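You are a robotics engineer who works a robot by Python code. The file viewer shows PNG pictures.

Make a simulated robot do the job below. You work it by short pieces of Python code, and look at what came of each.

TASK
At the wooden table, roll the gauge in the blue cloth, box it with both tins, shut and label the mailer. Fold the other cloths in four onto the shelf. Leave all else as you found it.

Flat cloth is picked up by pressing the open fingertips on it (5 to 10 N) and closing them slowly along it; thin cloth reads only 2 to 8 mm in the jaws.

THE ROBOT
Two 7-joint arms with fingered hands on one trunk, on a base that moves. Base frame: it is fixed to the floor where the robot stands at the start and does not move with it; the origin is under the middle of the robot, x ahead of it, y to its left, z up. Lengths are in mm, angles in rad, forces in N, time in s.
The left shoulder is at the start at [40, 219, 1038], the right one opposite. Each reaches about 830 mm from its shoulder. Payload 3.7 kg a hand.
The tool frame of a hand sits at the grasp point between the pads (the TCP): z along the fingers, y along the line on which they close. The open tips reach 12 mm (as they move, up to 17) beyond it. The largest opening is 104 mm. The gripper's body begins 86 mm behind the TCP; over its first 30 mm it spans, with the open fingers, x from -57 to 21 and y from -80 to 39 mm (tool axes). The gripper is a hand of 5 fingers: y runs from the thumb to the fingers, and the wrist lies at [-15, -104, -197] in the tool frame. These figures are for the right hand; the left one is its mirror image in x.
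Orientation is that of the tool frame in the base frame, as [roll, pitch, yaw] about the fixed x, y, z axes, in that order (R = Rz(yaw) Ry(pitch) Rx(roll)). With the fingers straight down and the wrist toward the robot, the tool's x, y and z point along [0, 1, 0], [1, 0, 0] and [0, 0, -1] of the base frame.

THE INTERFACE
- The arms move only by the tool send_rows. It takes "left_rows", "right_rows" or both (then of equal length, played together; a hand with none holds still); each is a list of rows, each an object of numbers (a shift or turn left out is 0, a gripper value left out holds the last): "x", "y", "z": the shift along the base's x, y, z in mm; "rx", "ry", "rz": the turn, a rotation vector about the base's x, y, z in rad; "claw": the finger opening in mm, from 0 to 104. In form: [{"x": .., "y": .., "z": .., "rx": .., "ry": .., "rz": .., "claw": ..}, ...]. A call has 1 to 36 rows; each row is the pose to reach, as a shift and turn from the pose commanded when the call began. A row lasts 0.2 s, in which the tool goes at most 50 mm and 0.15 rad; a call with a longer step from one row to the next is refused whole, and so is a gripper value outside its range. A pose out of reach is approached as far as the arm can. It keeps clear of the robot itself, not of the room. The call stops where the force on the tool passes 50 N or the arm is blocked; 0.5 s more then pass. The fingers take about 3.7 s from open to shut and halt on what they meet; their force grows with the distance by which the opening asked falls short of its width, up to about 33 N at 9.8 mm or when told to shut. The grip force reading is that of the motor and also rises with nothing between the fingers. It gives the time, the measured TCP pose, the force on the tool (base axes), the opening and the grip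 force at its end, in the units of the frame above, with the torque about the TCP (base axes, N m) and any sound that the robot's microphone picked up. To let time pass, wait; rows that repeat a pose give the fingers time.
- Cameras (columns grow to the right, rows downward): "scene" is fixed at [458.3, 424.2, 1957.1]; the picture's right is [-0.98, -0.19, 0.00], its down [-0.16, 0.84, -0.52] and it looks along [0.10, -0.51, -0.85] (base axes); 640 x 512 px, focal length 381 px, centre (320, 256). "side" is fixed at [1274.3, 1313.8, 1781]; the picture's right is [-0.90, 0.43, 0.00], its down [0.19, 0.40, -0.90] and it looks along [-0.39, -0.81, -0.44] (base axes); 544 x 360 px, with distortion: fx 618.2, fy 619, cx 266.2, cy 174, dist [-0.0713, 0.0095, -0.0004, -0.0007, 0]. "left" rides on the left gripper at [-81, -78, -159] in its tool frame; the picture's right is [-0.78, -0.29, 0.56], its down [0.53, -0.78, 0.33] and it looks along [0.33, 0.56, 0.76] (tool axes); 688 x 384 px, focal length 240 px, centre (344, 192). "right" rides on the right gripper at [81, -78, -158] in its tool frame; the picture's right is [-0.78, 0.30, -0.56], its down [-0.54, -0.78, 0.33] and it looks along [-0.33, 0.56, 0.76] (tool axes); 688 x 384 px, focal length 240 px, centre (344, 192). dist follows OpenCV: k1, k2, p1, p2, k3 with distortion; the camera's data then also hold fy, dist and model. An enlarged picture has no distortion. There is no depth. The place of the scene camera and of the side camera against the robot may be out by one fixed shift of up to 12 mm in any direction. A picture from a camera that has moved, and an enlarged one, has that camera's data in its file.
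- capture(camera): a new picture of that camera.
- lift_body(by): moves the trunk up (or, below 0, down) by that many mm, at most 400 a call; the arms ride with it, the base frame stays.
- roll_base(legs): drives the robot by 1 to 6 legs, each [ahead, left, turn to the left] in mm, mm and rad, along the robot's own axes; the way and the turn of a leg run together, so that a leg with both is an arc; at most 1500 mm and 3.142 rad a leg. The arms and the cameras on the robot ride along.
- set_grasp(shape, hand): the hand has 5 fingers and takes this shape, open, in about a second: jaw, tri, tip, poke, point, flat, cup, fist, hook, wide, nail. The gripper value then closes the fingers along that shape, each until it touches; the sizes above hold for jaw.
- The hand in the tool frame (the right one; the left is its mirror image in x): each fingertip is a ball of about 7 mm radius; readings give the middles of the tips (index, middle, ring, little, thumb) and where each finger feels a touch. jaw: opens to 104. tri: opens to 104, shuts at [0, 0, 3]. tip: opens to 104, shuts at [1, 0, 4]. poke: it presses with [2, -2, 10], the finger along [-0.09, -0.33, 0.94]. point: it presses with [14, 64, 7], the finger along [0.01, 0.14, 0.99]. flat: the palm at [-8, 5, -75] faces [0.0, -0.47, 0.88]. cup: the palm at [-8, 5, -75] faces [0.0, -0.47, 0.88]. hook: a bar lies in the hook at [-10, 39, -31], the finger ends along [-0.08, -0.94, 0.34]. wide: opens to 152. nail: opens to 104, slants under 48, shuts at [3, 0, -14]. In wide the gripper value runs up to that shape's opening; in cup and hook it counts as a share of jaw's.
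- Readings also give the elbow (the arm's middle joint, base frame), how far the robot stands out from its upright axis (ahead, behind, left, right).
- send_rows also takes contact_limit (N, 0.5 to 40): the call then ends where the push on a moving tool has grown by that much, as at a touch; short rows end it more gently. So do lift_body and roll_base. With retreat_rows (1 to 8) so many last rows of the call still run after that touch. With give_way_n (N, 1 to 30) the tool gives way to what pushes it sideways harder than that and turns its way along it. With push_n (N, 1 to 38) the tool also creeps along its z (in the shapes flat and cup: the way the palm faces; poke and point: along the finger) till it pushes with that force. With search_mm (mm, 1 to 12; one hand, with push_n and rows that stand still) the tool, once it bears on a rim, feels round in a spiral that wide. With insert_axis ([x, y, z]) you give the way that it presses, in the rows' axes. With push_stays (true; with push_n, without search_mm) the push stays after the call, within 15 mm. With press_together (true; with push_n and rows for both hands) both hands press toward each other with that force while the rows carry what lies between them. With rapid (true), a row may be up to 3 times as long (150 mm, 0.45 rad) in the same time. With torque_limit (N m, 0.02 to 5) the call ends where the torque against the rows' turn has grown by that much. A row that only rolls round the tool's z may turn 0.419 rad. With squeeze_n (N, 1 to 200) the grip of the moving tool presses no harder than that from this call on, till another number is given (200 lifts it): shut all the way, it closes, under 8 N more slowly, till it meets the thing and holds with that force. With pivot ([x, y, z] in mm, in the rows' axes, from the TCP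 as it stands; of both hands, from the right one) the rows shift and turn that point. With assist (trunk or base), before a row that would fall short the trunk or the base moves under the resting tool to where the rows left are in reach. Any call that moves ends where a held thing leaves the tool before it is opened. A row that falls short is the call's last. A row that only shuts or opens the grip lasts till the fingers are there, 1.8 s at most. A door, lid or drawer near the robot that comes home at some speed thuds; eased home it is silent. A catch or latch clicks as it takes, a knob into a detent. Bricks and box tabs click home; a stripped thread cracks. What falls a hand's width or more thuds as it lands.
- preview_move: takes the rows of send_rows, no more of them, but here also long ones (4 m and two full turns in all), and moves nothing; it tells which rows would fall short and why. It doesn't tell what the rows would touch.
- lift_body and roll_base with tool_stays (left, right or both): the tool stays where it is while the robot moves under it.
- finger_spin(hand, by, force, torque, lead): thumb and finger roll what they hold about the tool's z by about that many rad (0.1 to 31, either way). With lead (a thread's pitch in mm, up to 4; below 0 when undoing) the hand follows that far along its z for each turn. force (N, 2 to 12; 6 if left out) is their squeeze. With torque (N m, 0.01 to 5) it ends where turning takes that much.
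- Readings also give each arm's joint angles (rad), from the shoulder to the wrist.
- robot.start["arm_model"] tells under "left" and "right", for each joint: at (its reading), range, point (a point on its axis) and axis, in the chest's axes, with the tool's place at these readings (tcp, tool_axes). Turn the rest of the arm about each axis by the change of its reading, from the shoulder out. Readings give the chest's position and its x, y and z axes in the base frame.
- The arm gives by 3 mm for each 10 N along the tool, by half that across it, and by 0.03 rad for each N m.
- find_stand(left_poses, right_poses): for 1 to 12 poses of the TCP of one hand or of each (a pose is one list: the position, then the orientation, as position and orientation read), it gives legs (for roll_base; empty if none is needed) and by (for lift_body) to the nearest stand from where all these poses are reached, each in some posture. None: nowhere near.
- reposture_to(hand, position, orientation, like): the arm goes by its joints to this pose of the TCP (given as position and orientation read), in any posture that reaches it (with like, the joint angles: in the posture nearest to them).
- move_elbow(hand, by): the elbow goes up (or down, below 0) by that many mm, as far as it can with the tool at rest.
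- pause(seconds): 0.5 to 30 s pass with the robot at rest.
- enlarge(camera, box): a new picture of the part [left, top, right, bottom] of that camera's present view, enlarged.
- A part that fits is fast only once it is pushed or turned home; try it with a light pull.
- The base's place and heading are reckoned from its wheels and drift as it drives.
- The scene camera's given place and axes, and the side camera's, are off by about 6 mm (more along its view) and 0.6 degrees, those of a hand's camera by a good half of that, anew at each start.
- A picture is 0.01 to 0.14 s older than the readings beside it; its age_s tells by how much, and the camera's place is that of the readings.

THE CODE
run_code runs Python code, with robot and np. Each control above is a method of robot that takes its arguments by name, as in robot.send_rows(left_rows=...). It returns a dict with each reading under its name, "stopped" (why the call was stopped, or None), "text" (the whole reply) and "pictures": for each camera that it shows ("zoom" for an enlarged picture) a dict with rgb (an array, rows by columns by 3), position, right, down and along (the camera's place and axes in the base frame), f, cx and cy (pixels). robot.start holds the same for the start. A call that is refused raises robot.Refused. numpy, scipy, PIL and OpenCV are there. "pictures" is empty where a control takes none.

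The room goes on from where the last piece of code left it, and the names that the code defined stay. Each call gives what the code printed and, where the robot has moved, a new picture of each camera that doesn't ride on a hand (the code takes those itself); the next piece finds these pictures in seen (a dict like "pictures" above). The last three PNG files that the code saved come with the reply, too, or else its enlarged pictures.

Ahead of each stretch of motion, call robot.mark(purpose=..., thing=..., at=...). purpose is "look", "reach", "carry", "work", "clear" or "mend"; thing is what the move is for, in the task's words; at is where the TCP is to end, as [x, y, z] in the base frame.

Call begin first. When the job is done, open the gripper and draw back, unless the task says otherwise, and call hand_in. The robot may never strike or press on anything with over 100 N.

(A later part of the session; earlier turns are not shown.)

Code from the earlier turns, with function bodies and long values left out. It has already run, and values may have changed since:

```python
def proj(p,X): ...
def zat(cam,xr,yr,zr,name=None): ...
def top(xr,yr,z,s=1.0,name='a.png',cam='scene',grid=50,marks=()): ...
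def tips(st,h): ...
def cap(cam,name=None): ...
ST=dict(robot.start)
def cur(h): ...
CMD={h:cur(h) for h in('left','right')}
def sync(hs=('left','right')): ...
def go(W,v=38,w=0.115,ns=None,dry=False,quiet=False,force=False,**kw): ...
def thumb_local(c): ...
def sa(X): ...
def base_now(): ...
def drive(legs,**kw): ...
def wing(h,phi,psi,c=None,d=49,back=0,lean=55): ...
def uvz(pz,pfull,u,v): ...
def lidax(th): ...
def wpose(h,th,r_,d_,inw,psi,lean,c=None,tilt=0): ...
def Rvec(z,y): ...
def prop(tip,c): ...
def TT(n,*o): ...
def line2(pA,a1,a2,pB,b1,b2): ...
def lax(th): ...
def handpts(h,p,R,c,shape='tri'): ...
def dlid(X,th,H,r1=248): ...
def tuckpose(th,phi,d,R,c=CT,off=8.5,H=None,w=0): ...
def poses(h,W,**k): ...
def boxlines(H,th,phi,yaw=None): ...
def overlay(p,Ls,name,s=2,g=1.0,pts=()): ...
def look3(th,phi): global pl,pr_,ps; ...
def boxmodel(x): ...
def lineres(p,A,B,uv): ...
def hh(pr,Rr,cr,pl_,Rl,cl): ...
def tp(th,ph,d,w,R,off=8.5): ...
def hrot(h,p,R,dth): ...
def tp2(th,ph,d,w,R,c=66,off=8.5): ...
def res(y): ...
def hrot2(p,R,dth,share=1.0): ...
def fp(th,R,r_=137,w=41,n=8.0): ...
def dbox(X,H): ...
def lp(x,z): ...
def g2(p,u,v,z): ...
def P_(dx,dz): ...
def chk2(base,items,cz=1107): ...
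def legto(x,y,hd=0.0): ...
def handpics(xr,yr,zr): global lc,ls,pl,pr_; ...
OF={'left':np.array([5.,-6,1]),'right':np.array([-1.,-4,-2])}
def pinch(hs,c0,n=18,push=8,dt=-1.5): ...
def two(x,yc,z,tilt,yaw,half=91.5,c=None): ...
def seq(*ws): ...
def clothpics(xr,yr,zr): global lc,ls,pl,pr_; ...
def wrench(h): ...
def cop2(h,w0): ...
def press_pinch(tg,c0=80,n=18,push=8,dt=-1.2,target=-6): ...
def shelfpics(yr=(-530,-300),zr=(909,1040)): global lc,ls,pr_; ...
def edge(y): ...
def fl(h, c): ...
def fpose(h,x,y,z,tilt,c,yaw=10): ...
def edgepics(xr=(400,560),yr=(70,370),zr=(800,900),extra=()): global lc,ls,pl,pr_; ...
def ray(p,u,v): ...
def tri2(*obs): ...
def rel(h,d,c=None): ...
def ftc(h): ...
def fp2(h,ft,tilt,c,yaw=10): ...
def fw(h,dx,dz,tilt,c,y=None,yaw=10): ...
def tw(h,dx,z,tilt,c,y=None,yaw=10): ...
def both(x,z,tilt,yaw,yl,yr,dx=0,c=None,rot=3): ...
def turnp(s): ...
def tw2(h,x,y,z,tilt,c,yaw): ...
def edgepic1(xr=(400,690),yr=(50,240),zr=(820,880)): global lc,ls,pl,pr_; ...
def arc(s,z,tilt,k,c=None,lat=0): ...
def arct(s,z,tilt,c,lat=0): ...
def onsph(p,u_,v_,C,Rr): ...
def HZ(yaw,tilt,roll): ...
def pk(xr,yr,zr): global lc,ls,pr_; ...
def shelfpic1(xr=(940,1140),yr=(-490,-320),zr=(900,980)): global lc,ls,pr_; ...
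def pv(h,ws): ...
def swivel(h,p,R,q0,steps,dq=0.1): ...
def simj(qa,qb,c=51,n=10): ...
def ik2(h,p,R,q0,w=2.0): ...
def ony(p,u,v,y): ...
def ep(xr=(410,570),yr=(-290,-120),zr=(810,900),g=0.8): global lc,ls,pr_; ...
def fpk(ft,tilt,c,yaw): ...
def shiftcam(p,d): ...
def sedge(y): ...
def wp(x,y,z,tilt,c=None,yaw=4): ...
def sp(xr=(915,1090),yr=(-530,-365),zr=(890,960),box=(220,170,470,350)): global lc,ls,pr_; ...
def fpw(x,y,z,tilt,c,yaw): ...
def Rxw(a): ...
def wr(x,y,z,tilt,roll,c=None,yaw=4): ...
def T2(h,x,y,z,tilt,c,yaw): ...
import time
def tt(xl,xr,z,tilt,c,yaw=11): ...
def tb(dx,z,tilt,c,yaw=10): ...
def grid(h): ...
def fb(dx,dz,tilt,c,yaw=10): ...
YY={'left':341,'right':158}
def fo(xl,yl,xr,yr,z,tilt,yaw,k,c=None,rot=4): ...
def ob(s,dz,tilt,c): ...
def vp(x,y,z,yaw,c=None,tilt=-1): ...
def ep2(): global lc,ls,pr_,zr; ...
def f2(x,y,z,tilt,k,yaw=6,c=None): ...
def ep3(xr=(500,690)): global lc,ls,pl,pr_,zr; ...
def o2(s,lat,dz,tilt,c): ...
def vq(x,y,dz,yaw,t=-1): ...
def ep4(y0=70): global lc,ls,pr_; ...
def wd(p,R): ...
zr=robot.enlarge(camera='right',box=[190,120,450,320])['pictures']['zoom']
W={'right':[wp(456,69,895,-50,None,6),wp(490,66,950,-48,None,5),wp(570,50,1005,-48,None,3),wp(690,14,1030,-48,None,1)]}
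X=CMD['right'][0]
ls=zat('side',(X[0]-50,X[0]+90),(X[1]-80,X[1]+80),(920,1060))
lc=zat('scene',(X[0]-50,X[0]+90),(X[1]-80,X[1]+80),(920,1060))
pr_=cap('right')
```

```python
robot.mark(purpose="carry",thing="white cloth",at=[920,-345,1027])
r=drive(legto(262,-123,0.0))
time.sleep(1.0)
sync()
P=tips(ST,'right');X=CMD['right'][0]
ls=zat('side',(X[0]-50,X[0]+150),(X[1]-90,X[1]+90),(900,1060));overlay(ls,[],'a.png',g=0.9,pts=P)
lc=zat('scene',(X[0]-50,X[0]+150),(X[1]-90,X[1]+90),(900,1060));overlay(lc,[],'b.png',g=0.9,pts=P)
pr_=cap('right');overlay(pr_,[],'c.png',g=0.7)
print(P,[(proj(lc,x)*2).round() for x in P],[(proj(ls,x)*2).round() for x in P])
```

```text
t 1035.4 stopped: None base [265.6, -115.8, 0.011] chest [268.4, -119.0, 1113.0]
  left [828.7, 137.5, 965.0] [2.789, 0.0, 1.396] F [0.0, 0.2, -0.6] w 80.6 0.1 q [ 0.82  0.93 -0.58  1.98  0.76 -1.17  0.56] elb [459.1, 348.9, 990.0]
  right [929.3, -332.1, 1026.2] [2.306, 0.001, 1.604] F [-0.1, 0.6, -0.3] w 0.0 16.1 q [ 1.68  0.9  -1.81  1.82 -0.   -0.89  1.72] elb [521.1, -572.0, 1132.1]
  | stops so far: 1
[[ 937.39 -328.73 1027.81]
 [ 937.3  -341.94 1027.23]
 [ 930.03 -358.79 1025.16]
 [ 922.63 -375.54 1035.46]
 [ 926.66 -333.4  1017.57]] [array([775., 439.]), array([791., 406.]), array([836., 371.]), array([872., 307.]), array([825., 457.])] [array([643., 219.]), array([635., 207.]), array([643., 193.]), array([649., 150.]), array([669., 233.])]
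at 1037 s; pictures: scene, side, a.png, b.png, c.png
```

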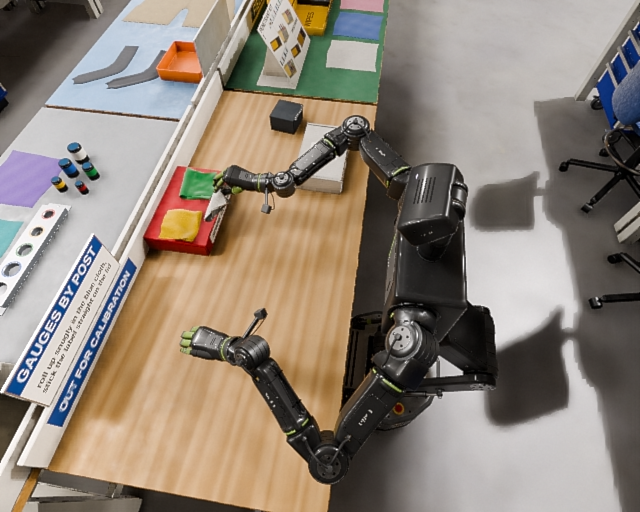

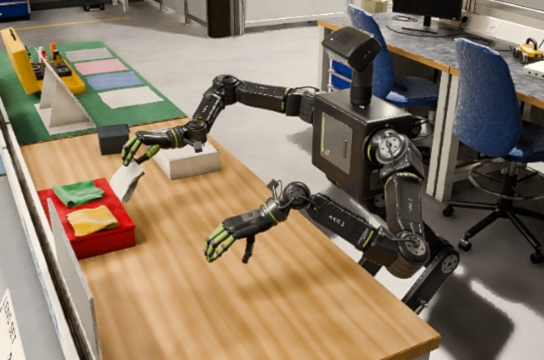

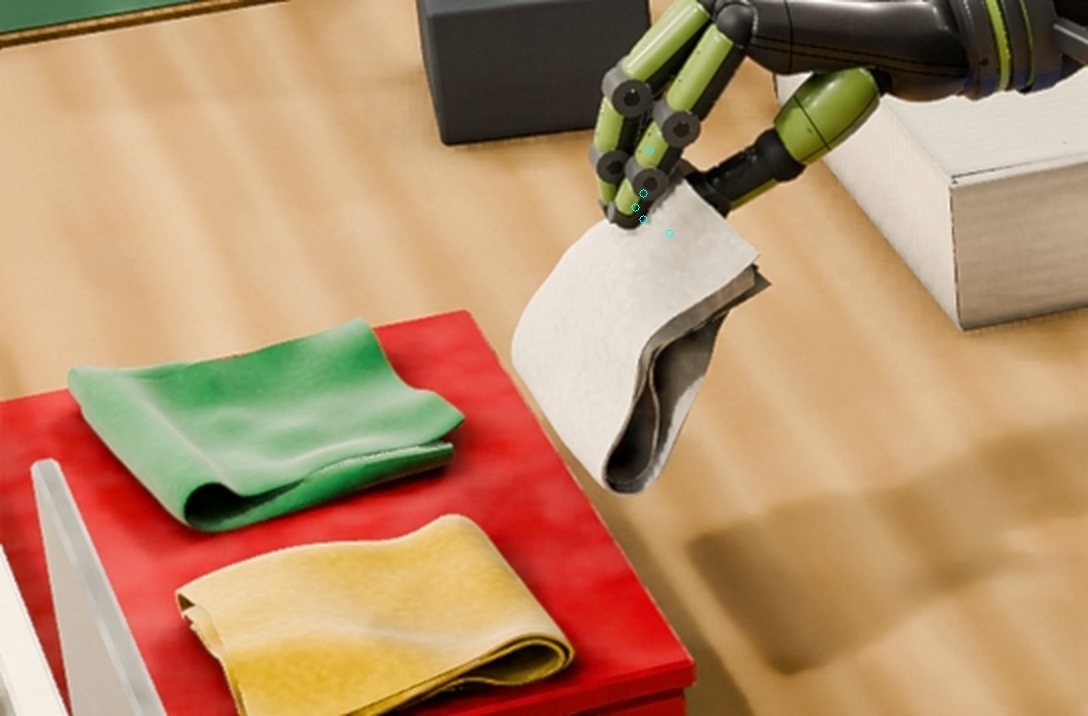

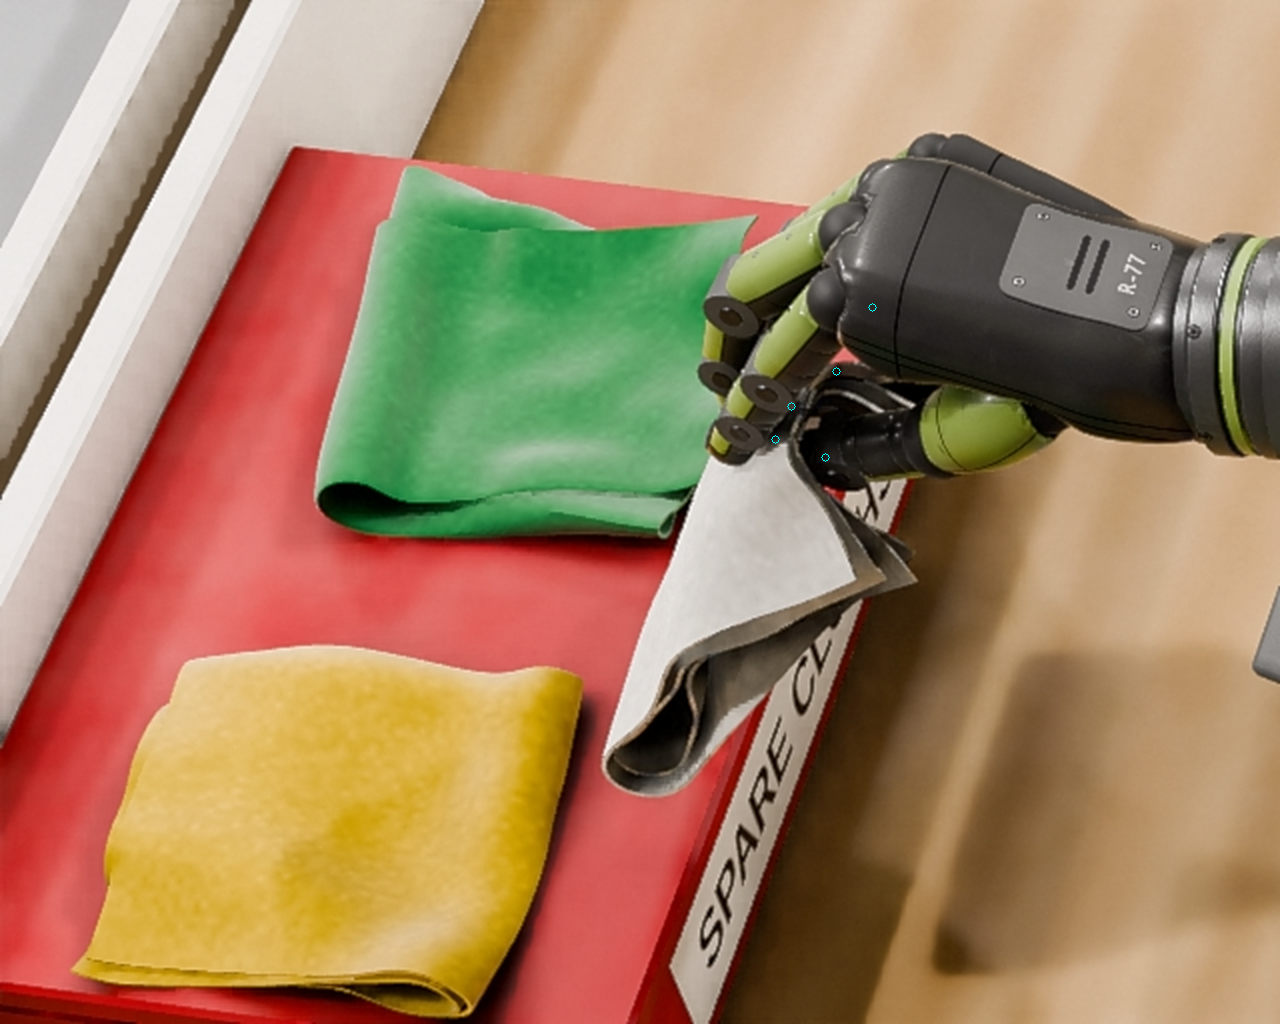

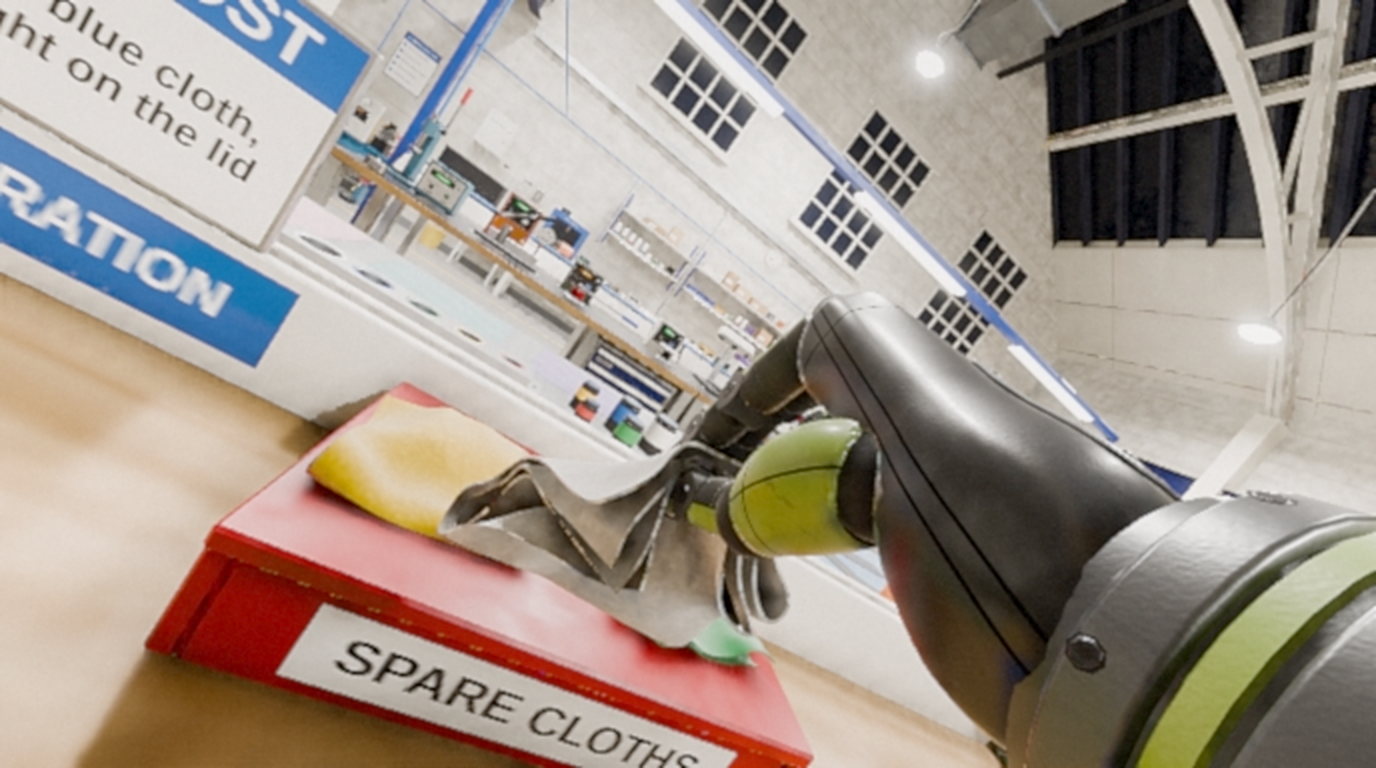

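```python
X,e=tri2((lc,737,443),(ls,626,212));print('index',X,e,P[0]-X)
print('index DIP',tri2((lc,738,435),(ls,653,183)))
print('bottom left',tri2((lc,650,792),(ls,630,491)),'front of loop',tri2((lc,606,765),(ls,603,468)))
print('hem corner low',tri2((lc,916,581),(ls,771,286)),'top corner',tri2((lc,855,581),(ls,759,259)))
prs=shiftcam(pr_,P[0]-X)
print('bottom right',tri2((ls,513,360),(prs,680,645)))
print('hem low by hand cam',tri2((lc,916,581),(prs,615,587)),tri2((lc,914,553),(prs,648,587)))
print('tubes',tri2((lc,860,385),(prs,750,632)))
print('yellow near-right top',tri2((lc,570,675),(ls,455,517)),'green near-left',tri2((lc,668,525),(ls,452,453)),tri2((lc,690,490),(ls,465,421)))
```

```text
index [ 944.74 -320.4  1034.99] [0.9, 0.9] [-7.35 -8.33 -7.18]
index DIP (array([ 936.19, -309.43, 1051.  ]), [0.2, 0.2])
bottom left (array([ 968.32, -255.61,  949.56]), [0.4, 0.4]) front of loop (array([ 977.79, -253.96,  962.36]), [0.3, 0.3])
hem corner low (array([ 894.64, -307.83,  999.4 ]), [0.6, 0.6]) top corner (array([ 902.41, -289.13, 1020.41]), [0.1, 0.1])
bottom right (array([ 980.19, -398.74,  939.15]), [3.9, 3.9])
hem low by hand cam (array([ 894.09, -305.93, 1001.5 ]), [0.7, 0.7]) (array([ 896.93, -315.33, 1004.13]), [0.6, 0.6])
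tubes (array([ 942.56, -393.77,  981.34]), [2.2, 2.2])
yellow near-right top (array([1023.98, -314.88,  920.14]), [1.8, 1.8]) green near-left (array([1013.86, -376.56,  918.28]), [0.2, 0.2]) (array([1006.35, -383.3 ,  928.3 ]), [0.5, 0.5])
at 1037 s; pictures: none, as the robot has not moved
```

```python
OF['right']=np.array([-7.5,-8.5,-7.0])
def sh(x,z,tilt,c=None,y=-346,yaw=1.5): return wp(x,y,z,tilt,c,yaw)
W={'right':[sh(990,1036,-49,y=-338),sh(1026,1024,-50),sh(1020,1003,-51)]}
go(W,v=[22,16,10],dry=True)
robot.mark(purpose="carry",thing="white cloth",at=[985,-354,921])
r=go(W,v=[22,16,10])
def sp2(zr=(895,1010)):
    global lc,ls,pr_
    P=tips(ST,'right')[[0,1,4]]-OF['right']
    ls=zat('side',(930,1130),(-430,-250),zr);overlay(ls,[],'a.png',g=0.9,pts=P)
    lc=zat('scene',(930,1130),(-430,-250),zr);overlay(lc,[],'b.png',g=0.9,pts=P)
    pr_=robot.enlarge(camera='right',box=[150,150,490,370])['pictures']['zoom'];overlay(pr_,[],'c.png',g=0.65)
sp2()
```

```text
rows 9 every row is in reach
t 1039.0 stopped: None base [265.6, -115.8, 0.011] chest [268.3, -118.3, 1113.4]
  left [828.2, 137.9, 965.0] [2.789, 0.0, 1.396] F [0.0, -0.1, -0.7] w 80.6 0.0 q [ 0.82  0.93 -0.58  1.98  0.76 -1.17  0.56] elb [459.1, 348.9, 990.0]
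  right [1011.6, -353.4, 996.9] [2.251, 0.002, 1.599] F [0.1, 1.0, -0.5] w 0.0 15.5 q [ 1.52  0.75 -1.73  1.41 -0.21 -0.66  1.84] elb [553.1, -536.8, 1099.1]
  | right joints allow a turn about the tool's z of: [2.618, -2.094]
  | stops so far: 1
at 1039 s; pictures: scene, side, a.png, b.png, c.png
```

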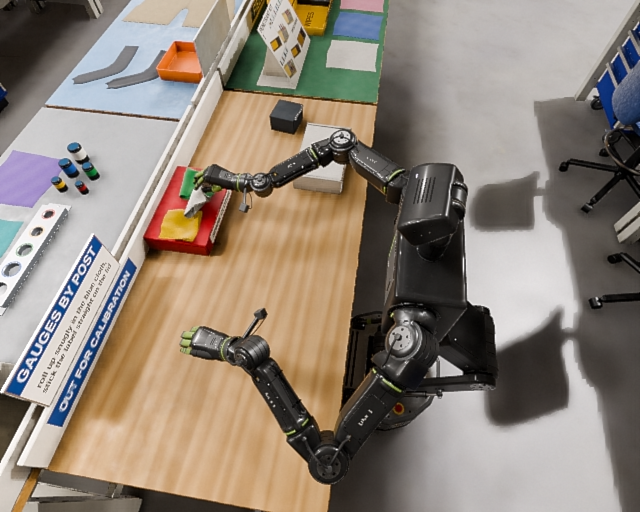

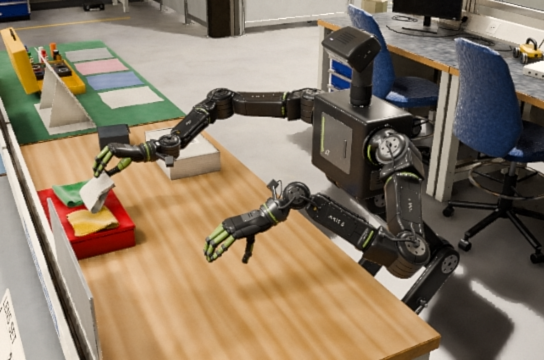

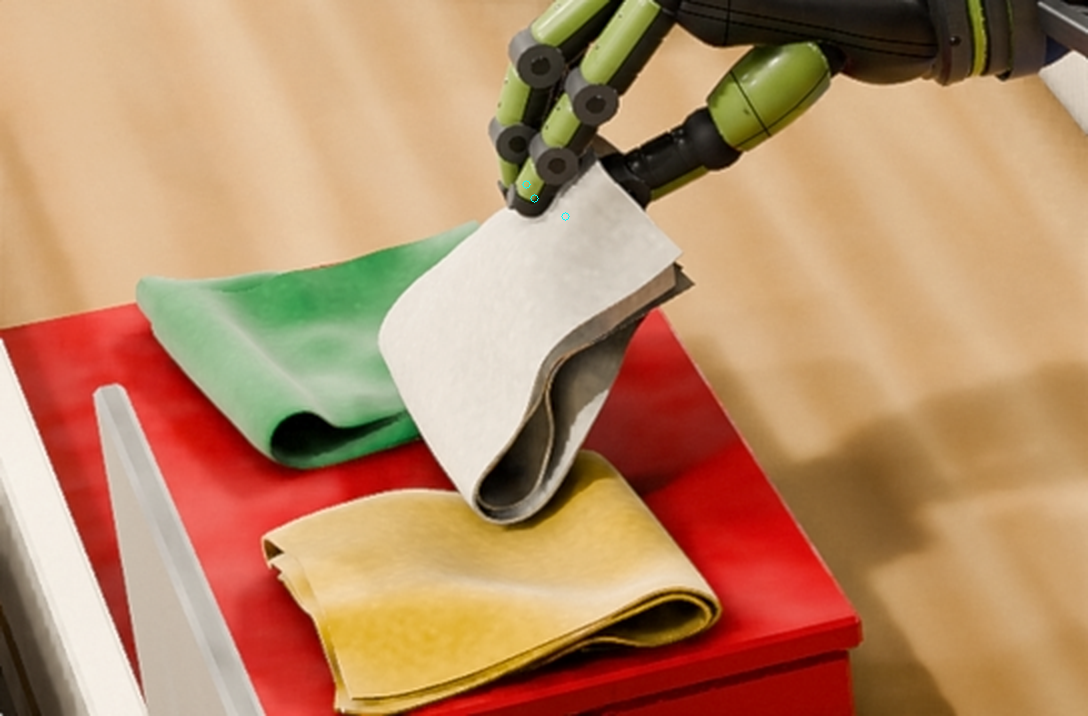

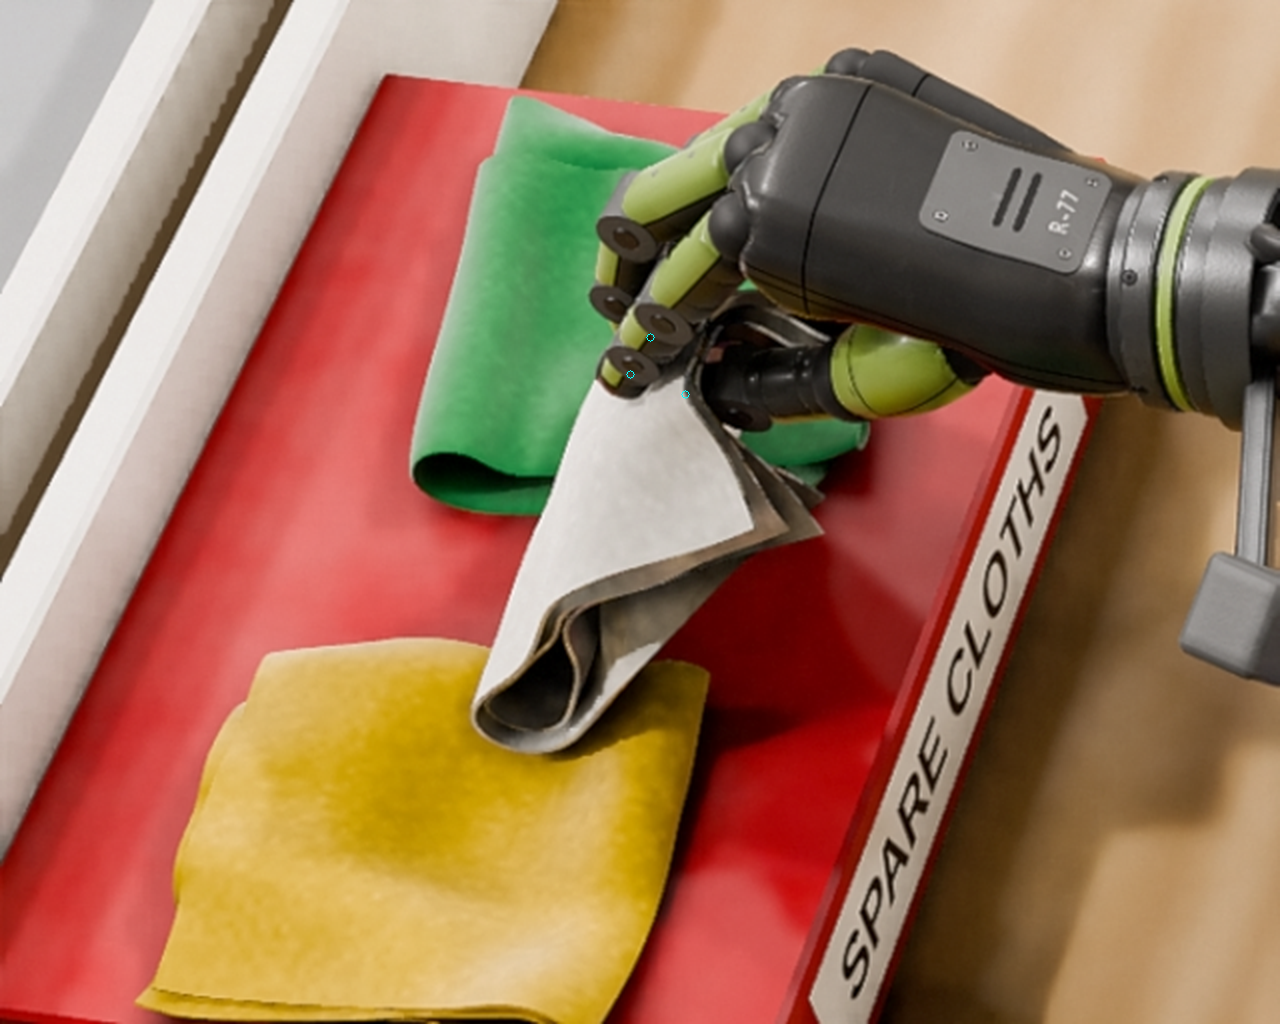

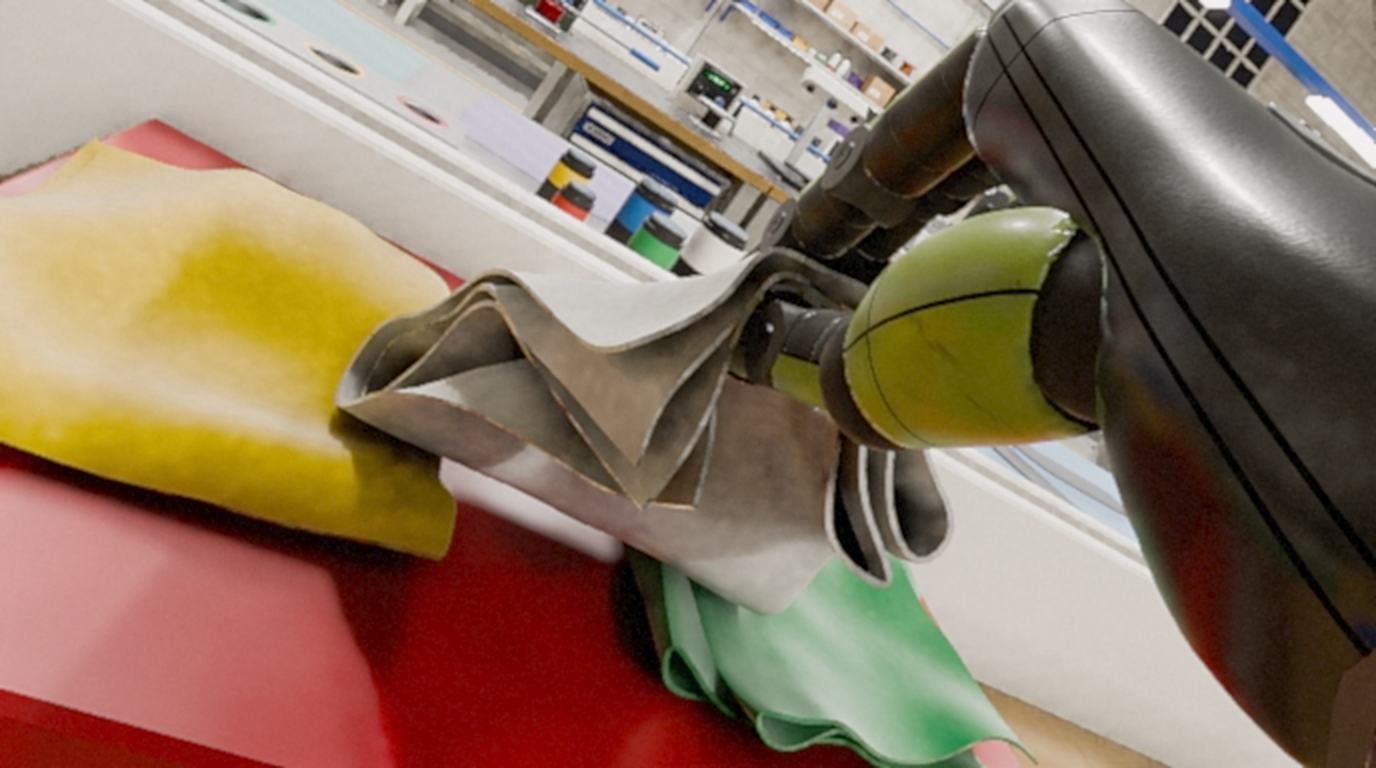

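```python
W={'right':[sh(1006,984,-52),sh(992,962,-53),sh(982,945,-54)]}
go(W,v=9,dry=True)
r=go(W,v=9)
sp2((895,960))
```

```text
rows 9 every row is in reach
t 1041.3 stopped: None base [265.6, -115.8, 0.011] chest [268.0, -118.4, 1112.9]
  left [828.2, 137.7, 965.0] [2.789, 0.0, 1.396] F [0.1, 0.1, -0.7] w 80.6 0.1 q [ 0.82  0.93 -0.58  1.98  0.76 -1.17  0.56] elb [459.1, 348.9, 990.0]
  right [973.7, -354.0, 938.1] [2.197, -0.002, 1.6] F [0.0, 1.0, -0.3] w 0.0 15.7 q [ 1.35  0.81 -1.71  1.53 -0.49 -0.78  2.03] elb [535.1, -552.1, 1061.2]
  | right joints allow a turn about the tool's z of: [4.014, -0.698]
  | stops so far: 1
at 1041 s; pictures: scene, side, a.png, b.png, c.png
```

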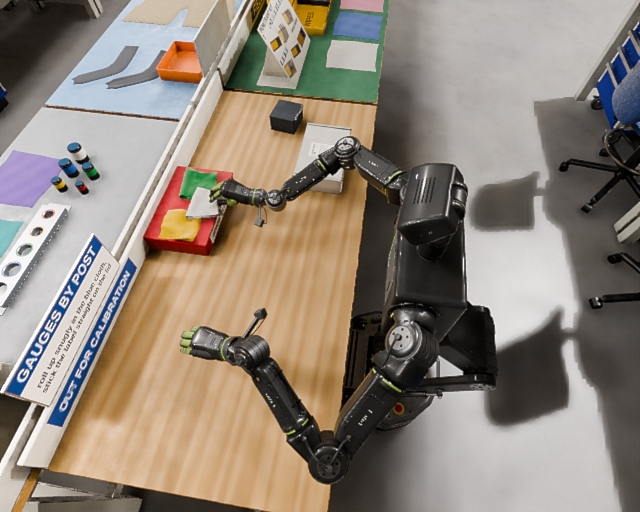

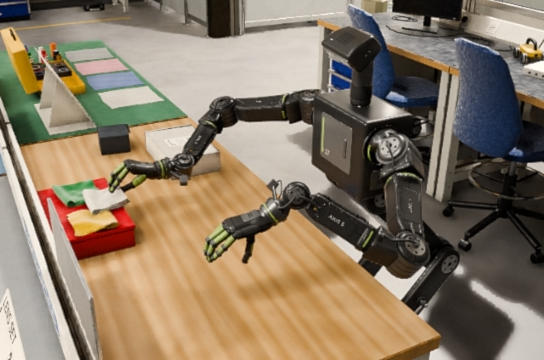

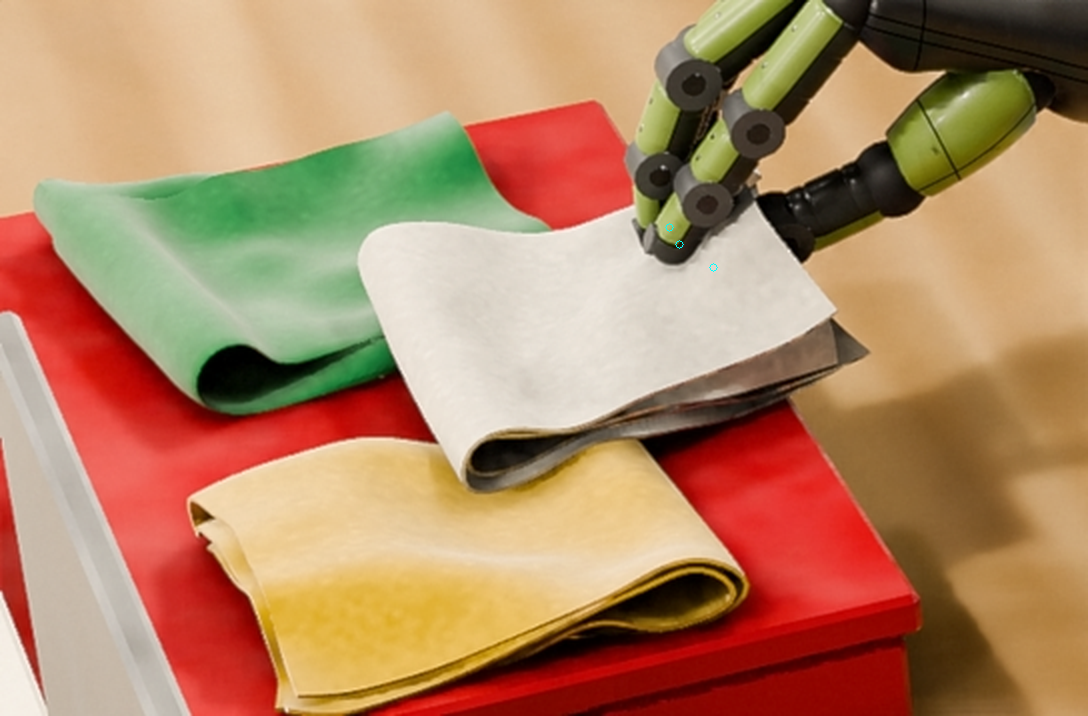

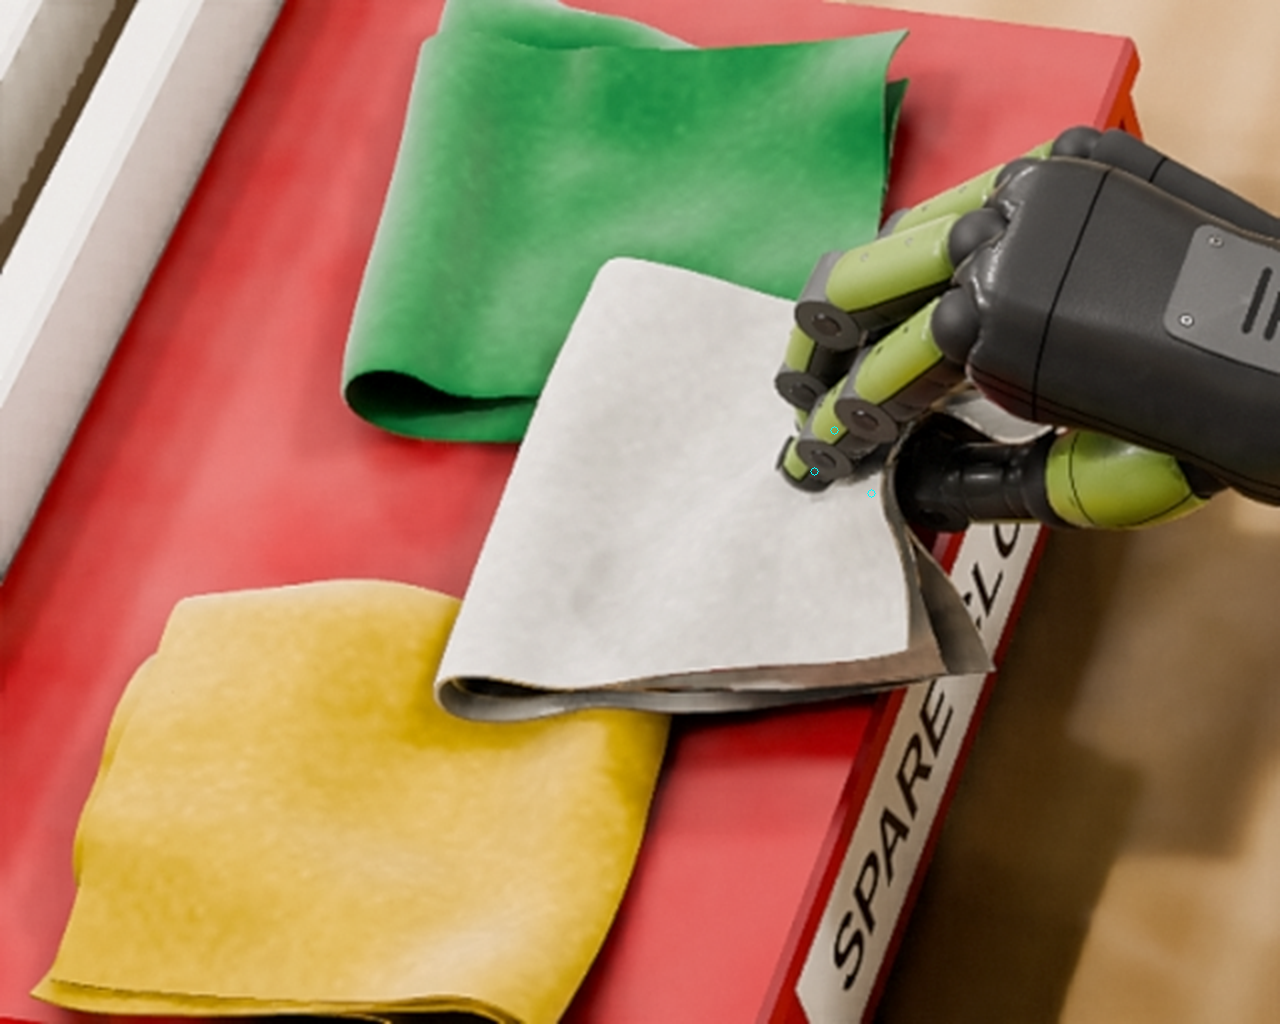

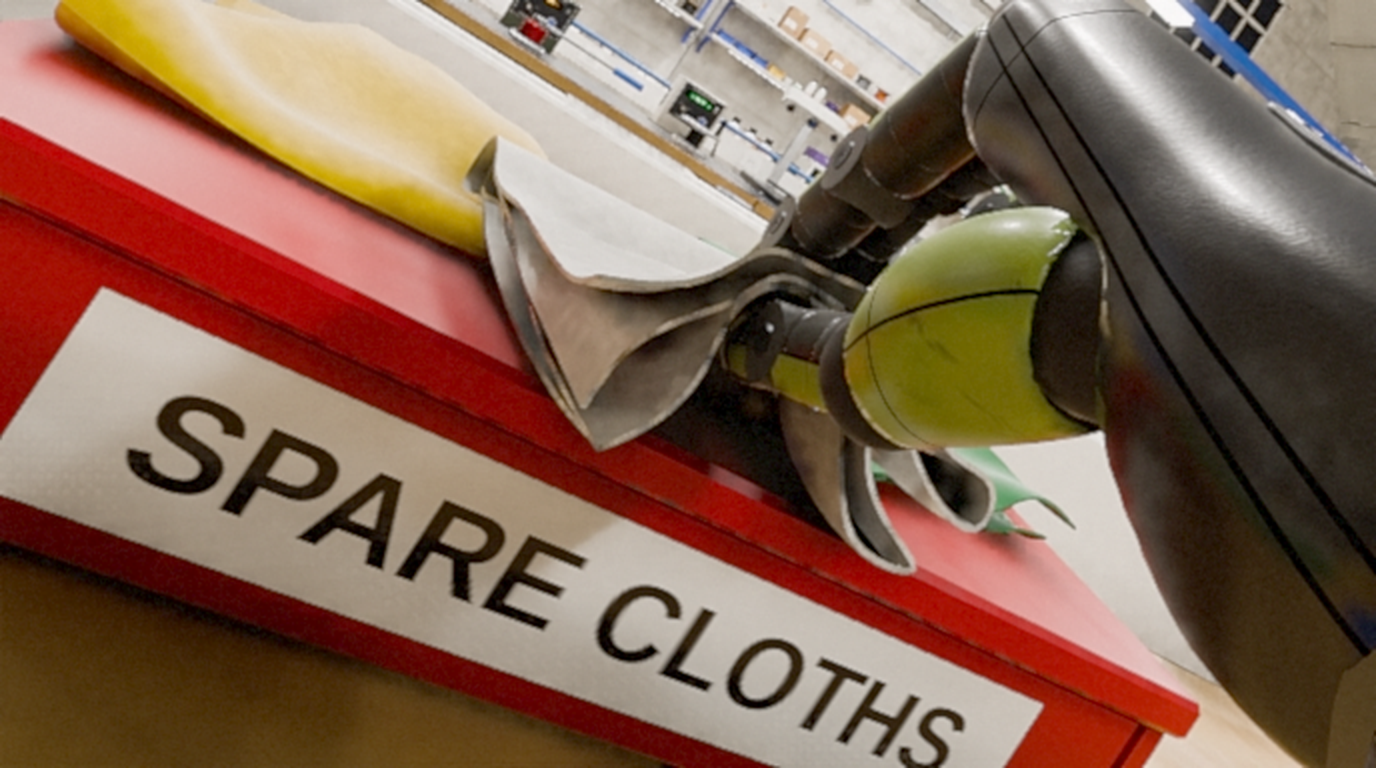

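```python
W={'right':[sh(984,936,-55),sh(998,933,-55),sh(1012,932,-55)]}
go(W,v=6,dry=True)
robot.mark(purpose="carry",thing="white cloth",at=[1004,-354,925])
r=go(W,v=6)
sp2((895,960))
```

```text
rows 8 every row is in reach
t 1043.2 stopped: None base [265.6, -115.8, 0.011] chest [268.2, -118.2, 1113.0]
  left [828.3, 137.9, 965.1] [2.789, 0.0, 1.396] F [0.1, 0.0, -0.6] w 80.6 0.1 q [ 0.82  0.93 -0.58  1.98  0.76 -1.17  0.56] elb [459.1, 348.9, 990.0]
  right [1004.4, -354.1, 925.6] [2.178, 0.003, 1.592] F [-0.4, 0.8, -0.2] w 0.0 15.5 q [ 1.33  0.72 -1.71  1.35 -0.57 -0.74  2.12] elb [552.1, -530.0, 1049.9]
  | right joints allow a turn about the tool's z of: [3.142, -0.698]
  | stops so far: 1
at 1043 s; pictures: scene, side, a.png, b.png, c.png
```

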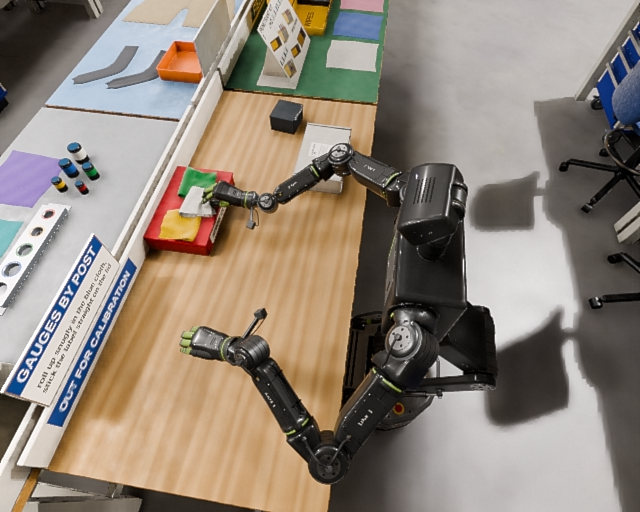

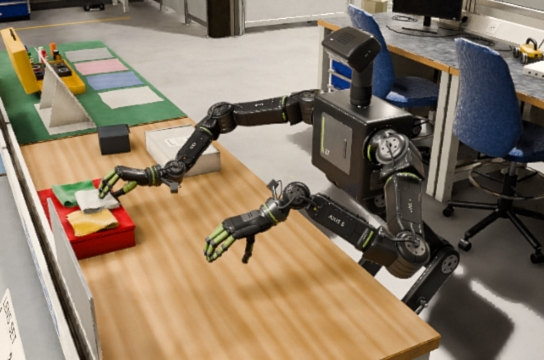

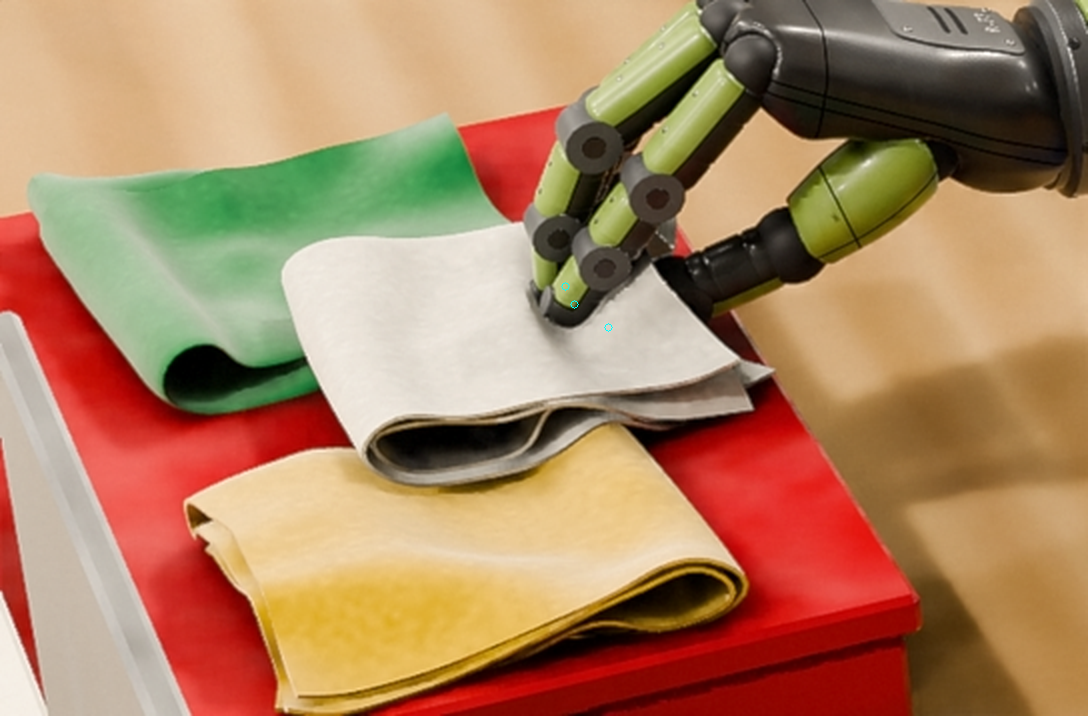

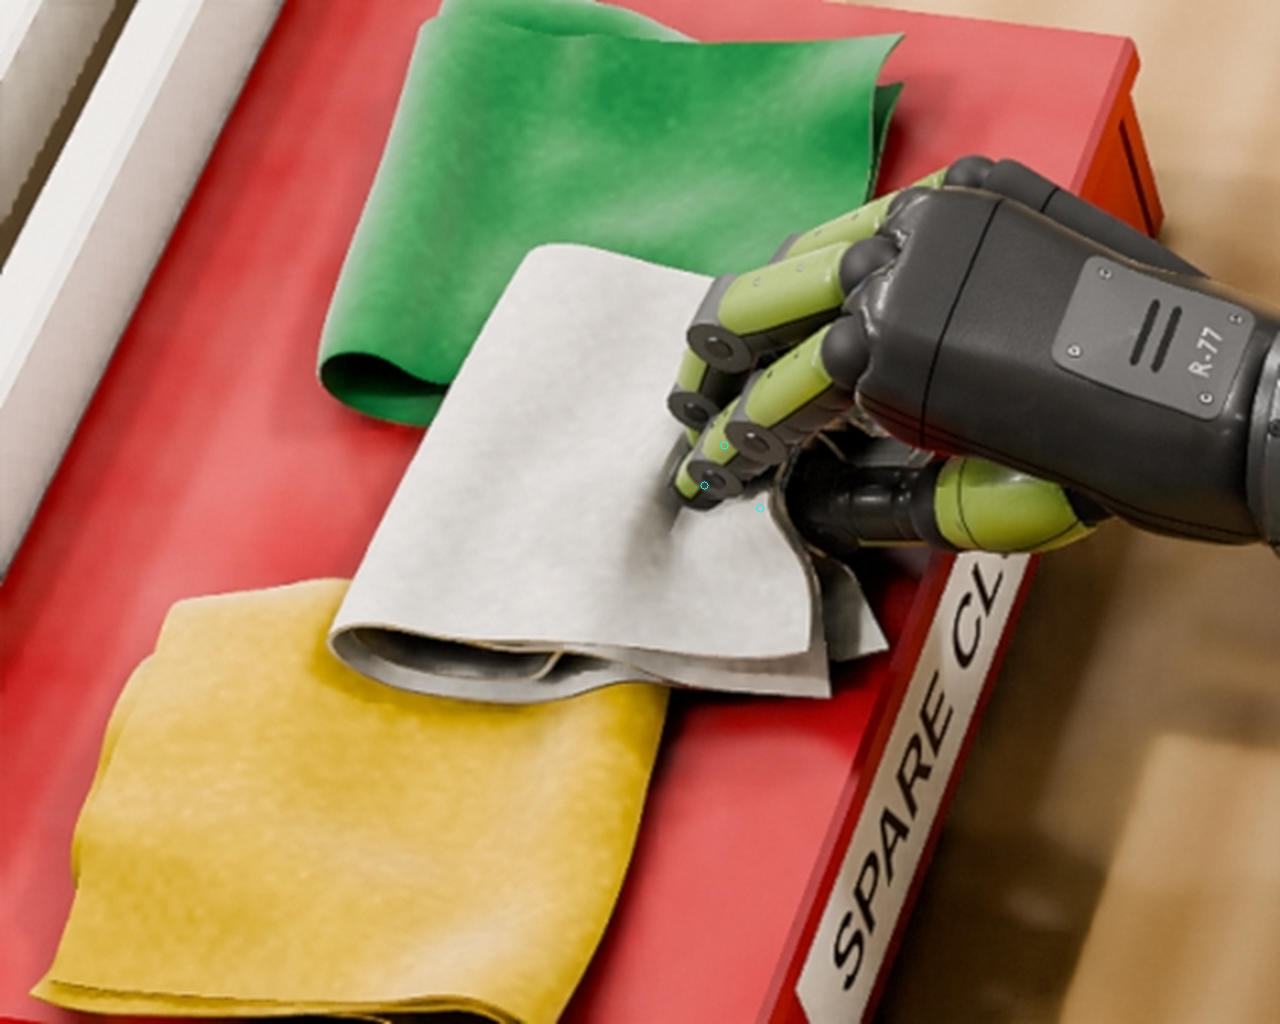

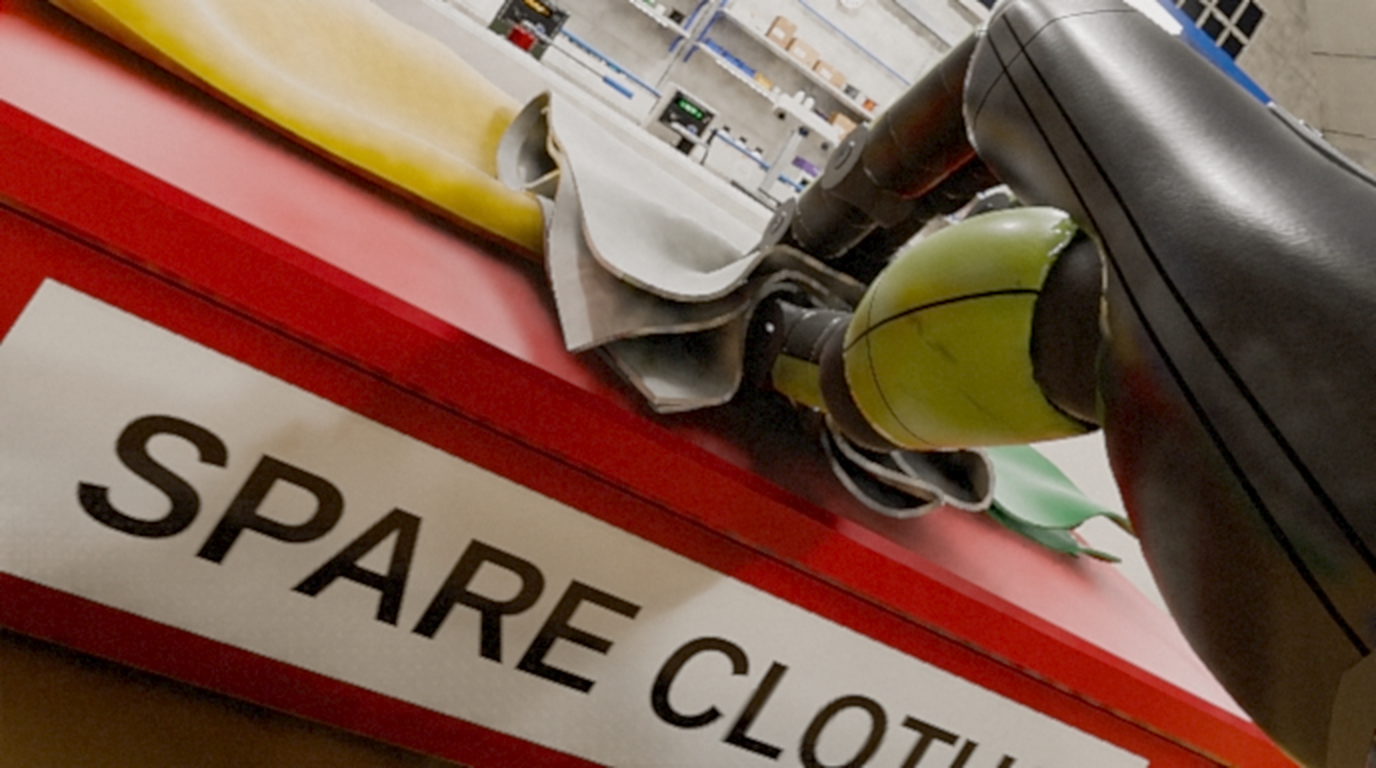

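```python
print('hem corner bottom',tri2((lc,887,648),(ls,773,369)),'2nd',tri2((lc,831,696),(ls,752,410)),'top',tri2((lc,810,650),(ls,740,357)))
print('fold L',tri2((lc,329,640),(ls,366,447)),'fold R',tri2((lc,535,250),(ls,285,265)))
print('sedge',sedge(-300),sedge(-400))
top((930,1230),(-560,-150),914,2.3,'a.png',grid=20)
```

```text
hem corner bottom (array([ 971.06, -318.41,  915.04]), [0.3, 0.3]) 2nd (array([ 980.9 , -304.55,  911.24]), [0.1, 0.1]) top (array([ 982.29, -305.19,  927.92]), [0.3, 0.3])
fold L (array([1088.29, -279.98,  937.01]), [0.0, 0.0]) fold R (array([1088.09, -407.69,  931.87]), [0.1, 0.1])
sedge 968.3846153846154 972.2307692307693
at 1043 s; pictures: a.png
```

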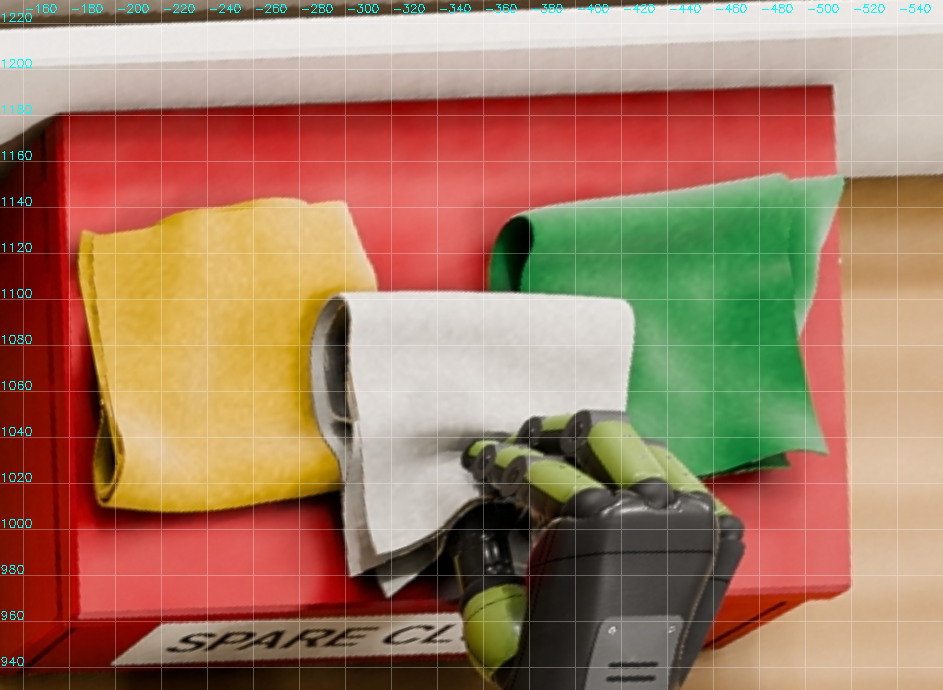

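```python
r=go({'right':[sh(1021,933,-55)]},v=5,quiet=True)
T=CMD['right'][0]+CMD['right'][1]@thumb_local(0)-OF['right'];print(T)
robot.mark(purpose="clear",thing="white cloth",at=[950,-354,935])
W={'right':[tw2('right',T[0],T[1],T[2]-1,-54,14,1.5),tw2('right',T[0]-1,T[1],922.5,-52,30,1.5),tw2('right',T[0]-20,T[1],922,-51,36,1.5),tw2('right',955,T[1],922,-50,42,1.5)]}
r=go(W,v=[8,8,12,22],ns=[3,3,2,2])
sp2((895,960))
top((930,1230),(-560,-150),914,2.3,'c.png',grid=20)
```

```text
[1018.99 -346.05  925.25]
t 1046.4 stopped: None base [265.6, -115.8, 0.011] chest [267.9, -118.5, 1112.9]
  left [828.2, 137.8, 965.1] [2.789, 0.0, 1.396] F [0.1, 0.0, -0.7] w 80.6 0.0 q [ 0.82  0.93 -0.58  1.98  0.76 -1.17  0.56] elb [459.1, 348.9, 990.0]
  right [962.5, -353.9, 939.0] [2.267, 0.005, 1.595] F [-0.2, 0.9, -0.4] w 43.1 0.0 q [ 1.41  0.84 -1.75  1.59 -0.35 -0.79  1.94] elb [532.0, -559.0, 1074.2]
  | right joints allow a turn about the tool's z of: [3.491, -5.585]
  | stops so far: 1
at 1046 s; pictures: scene, side, a.png, b.png, c.png
```

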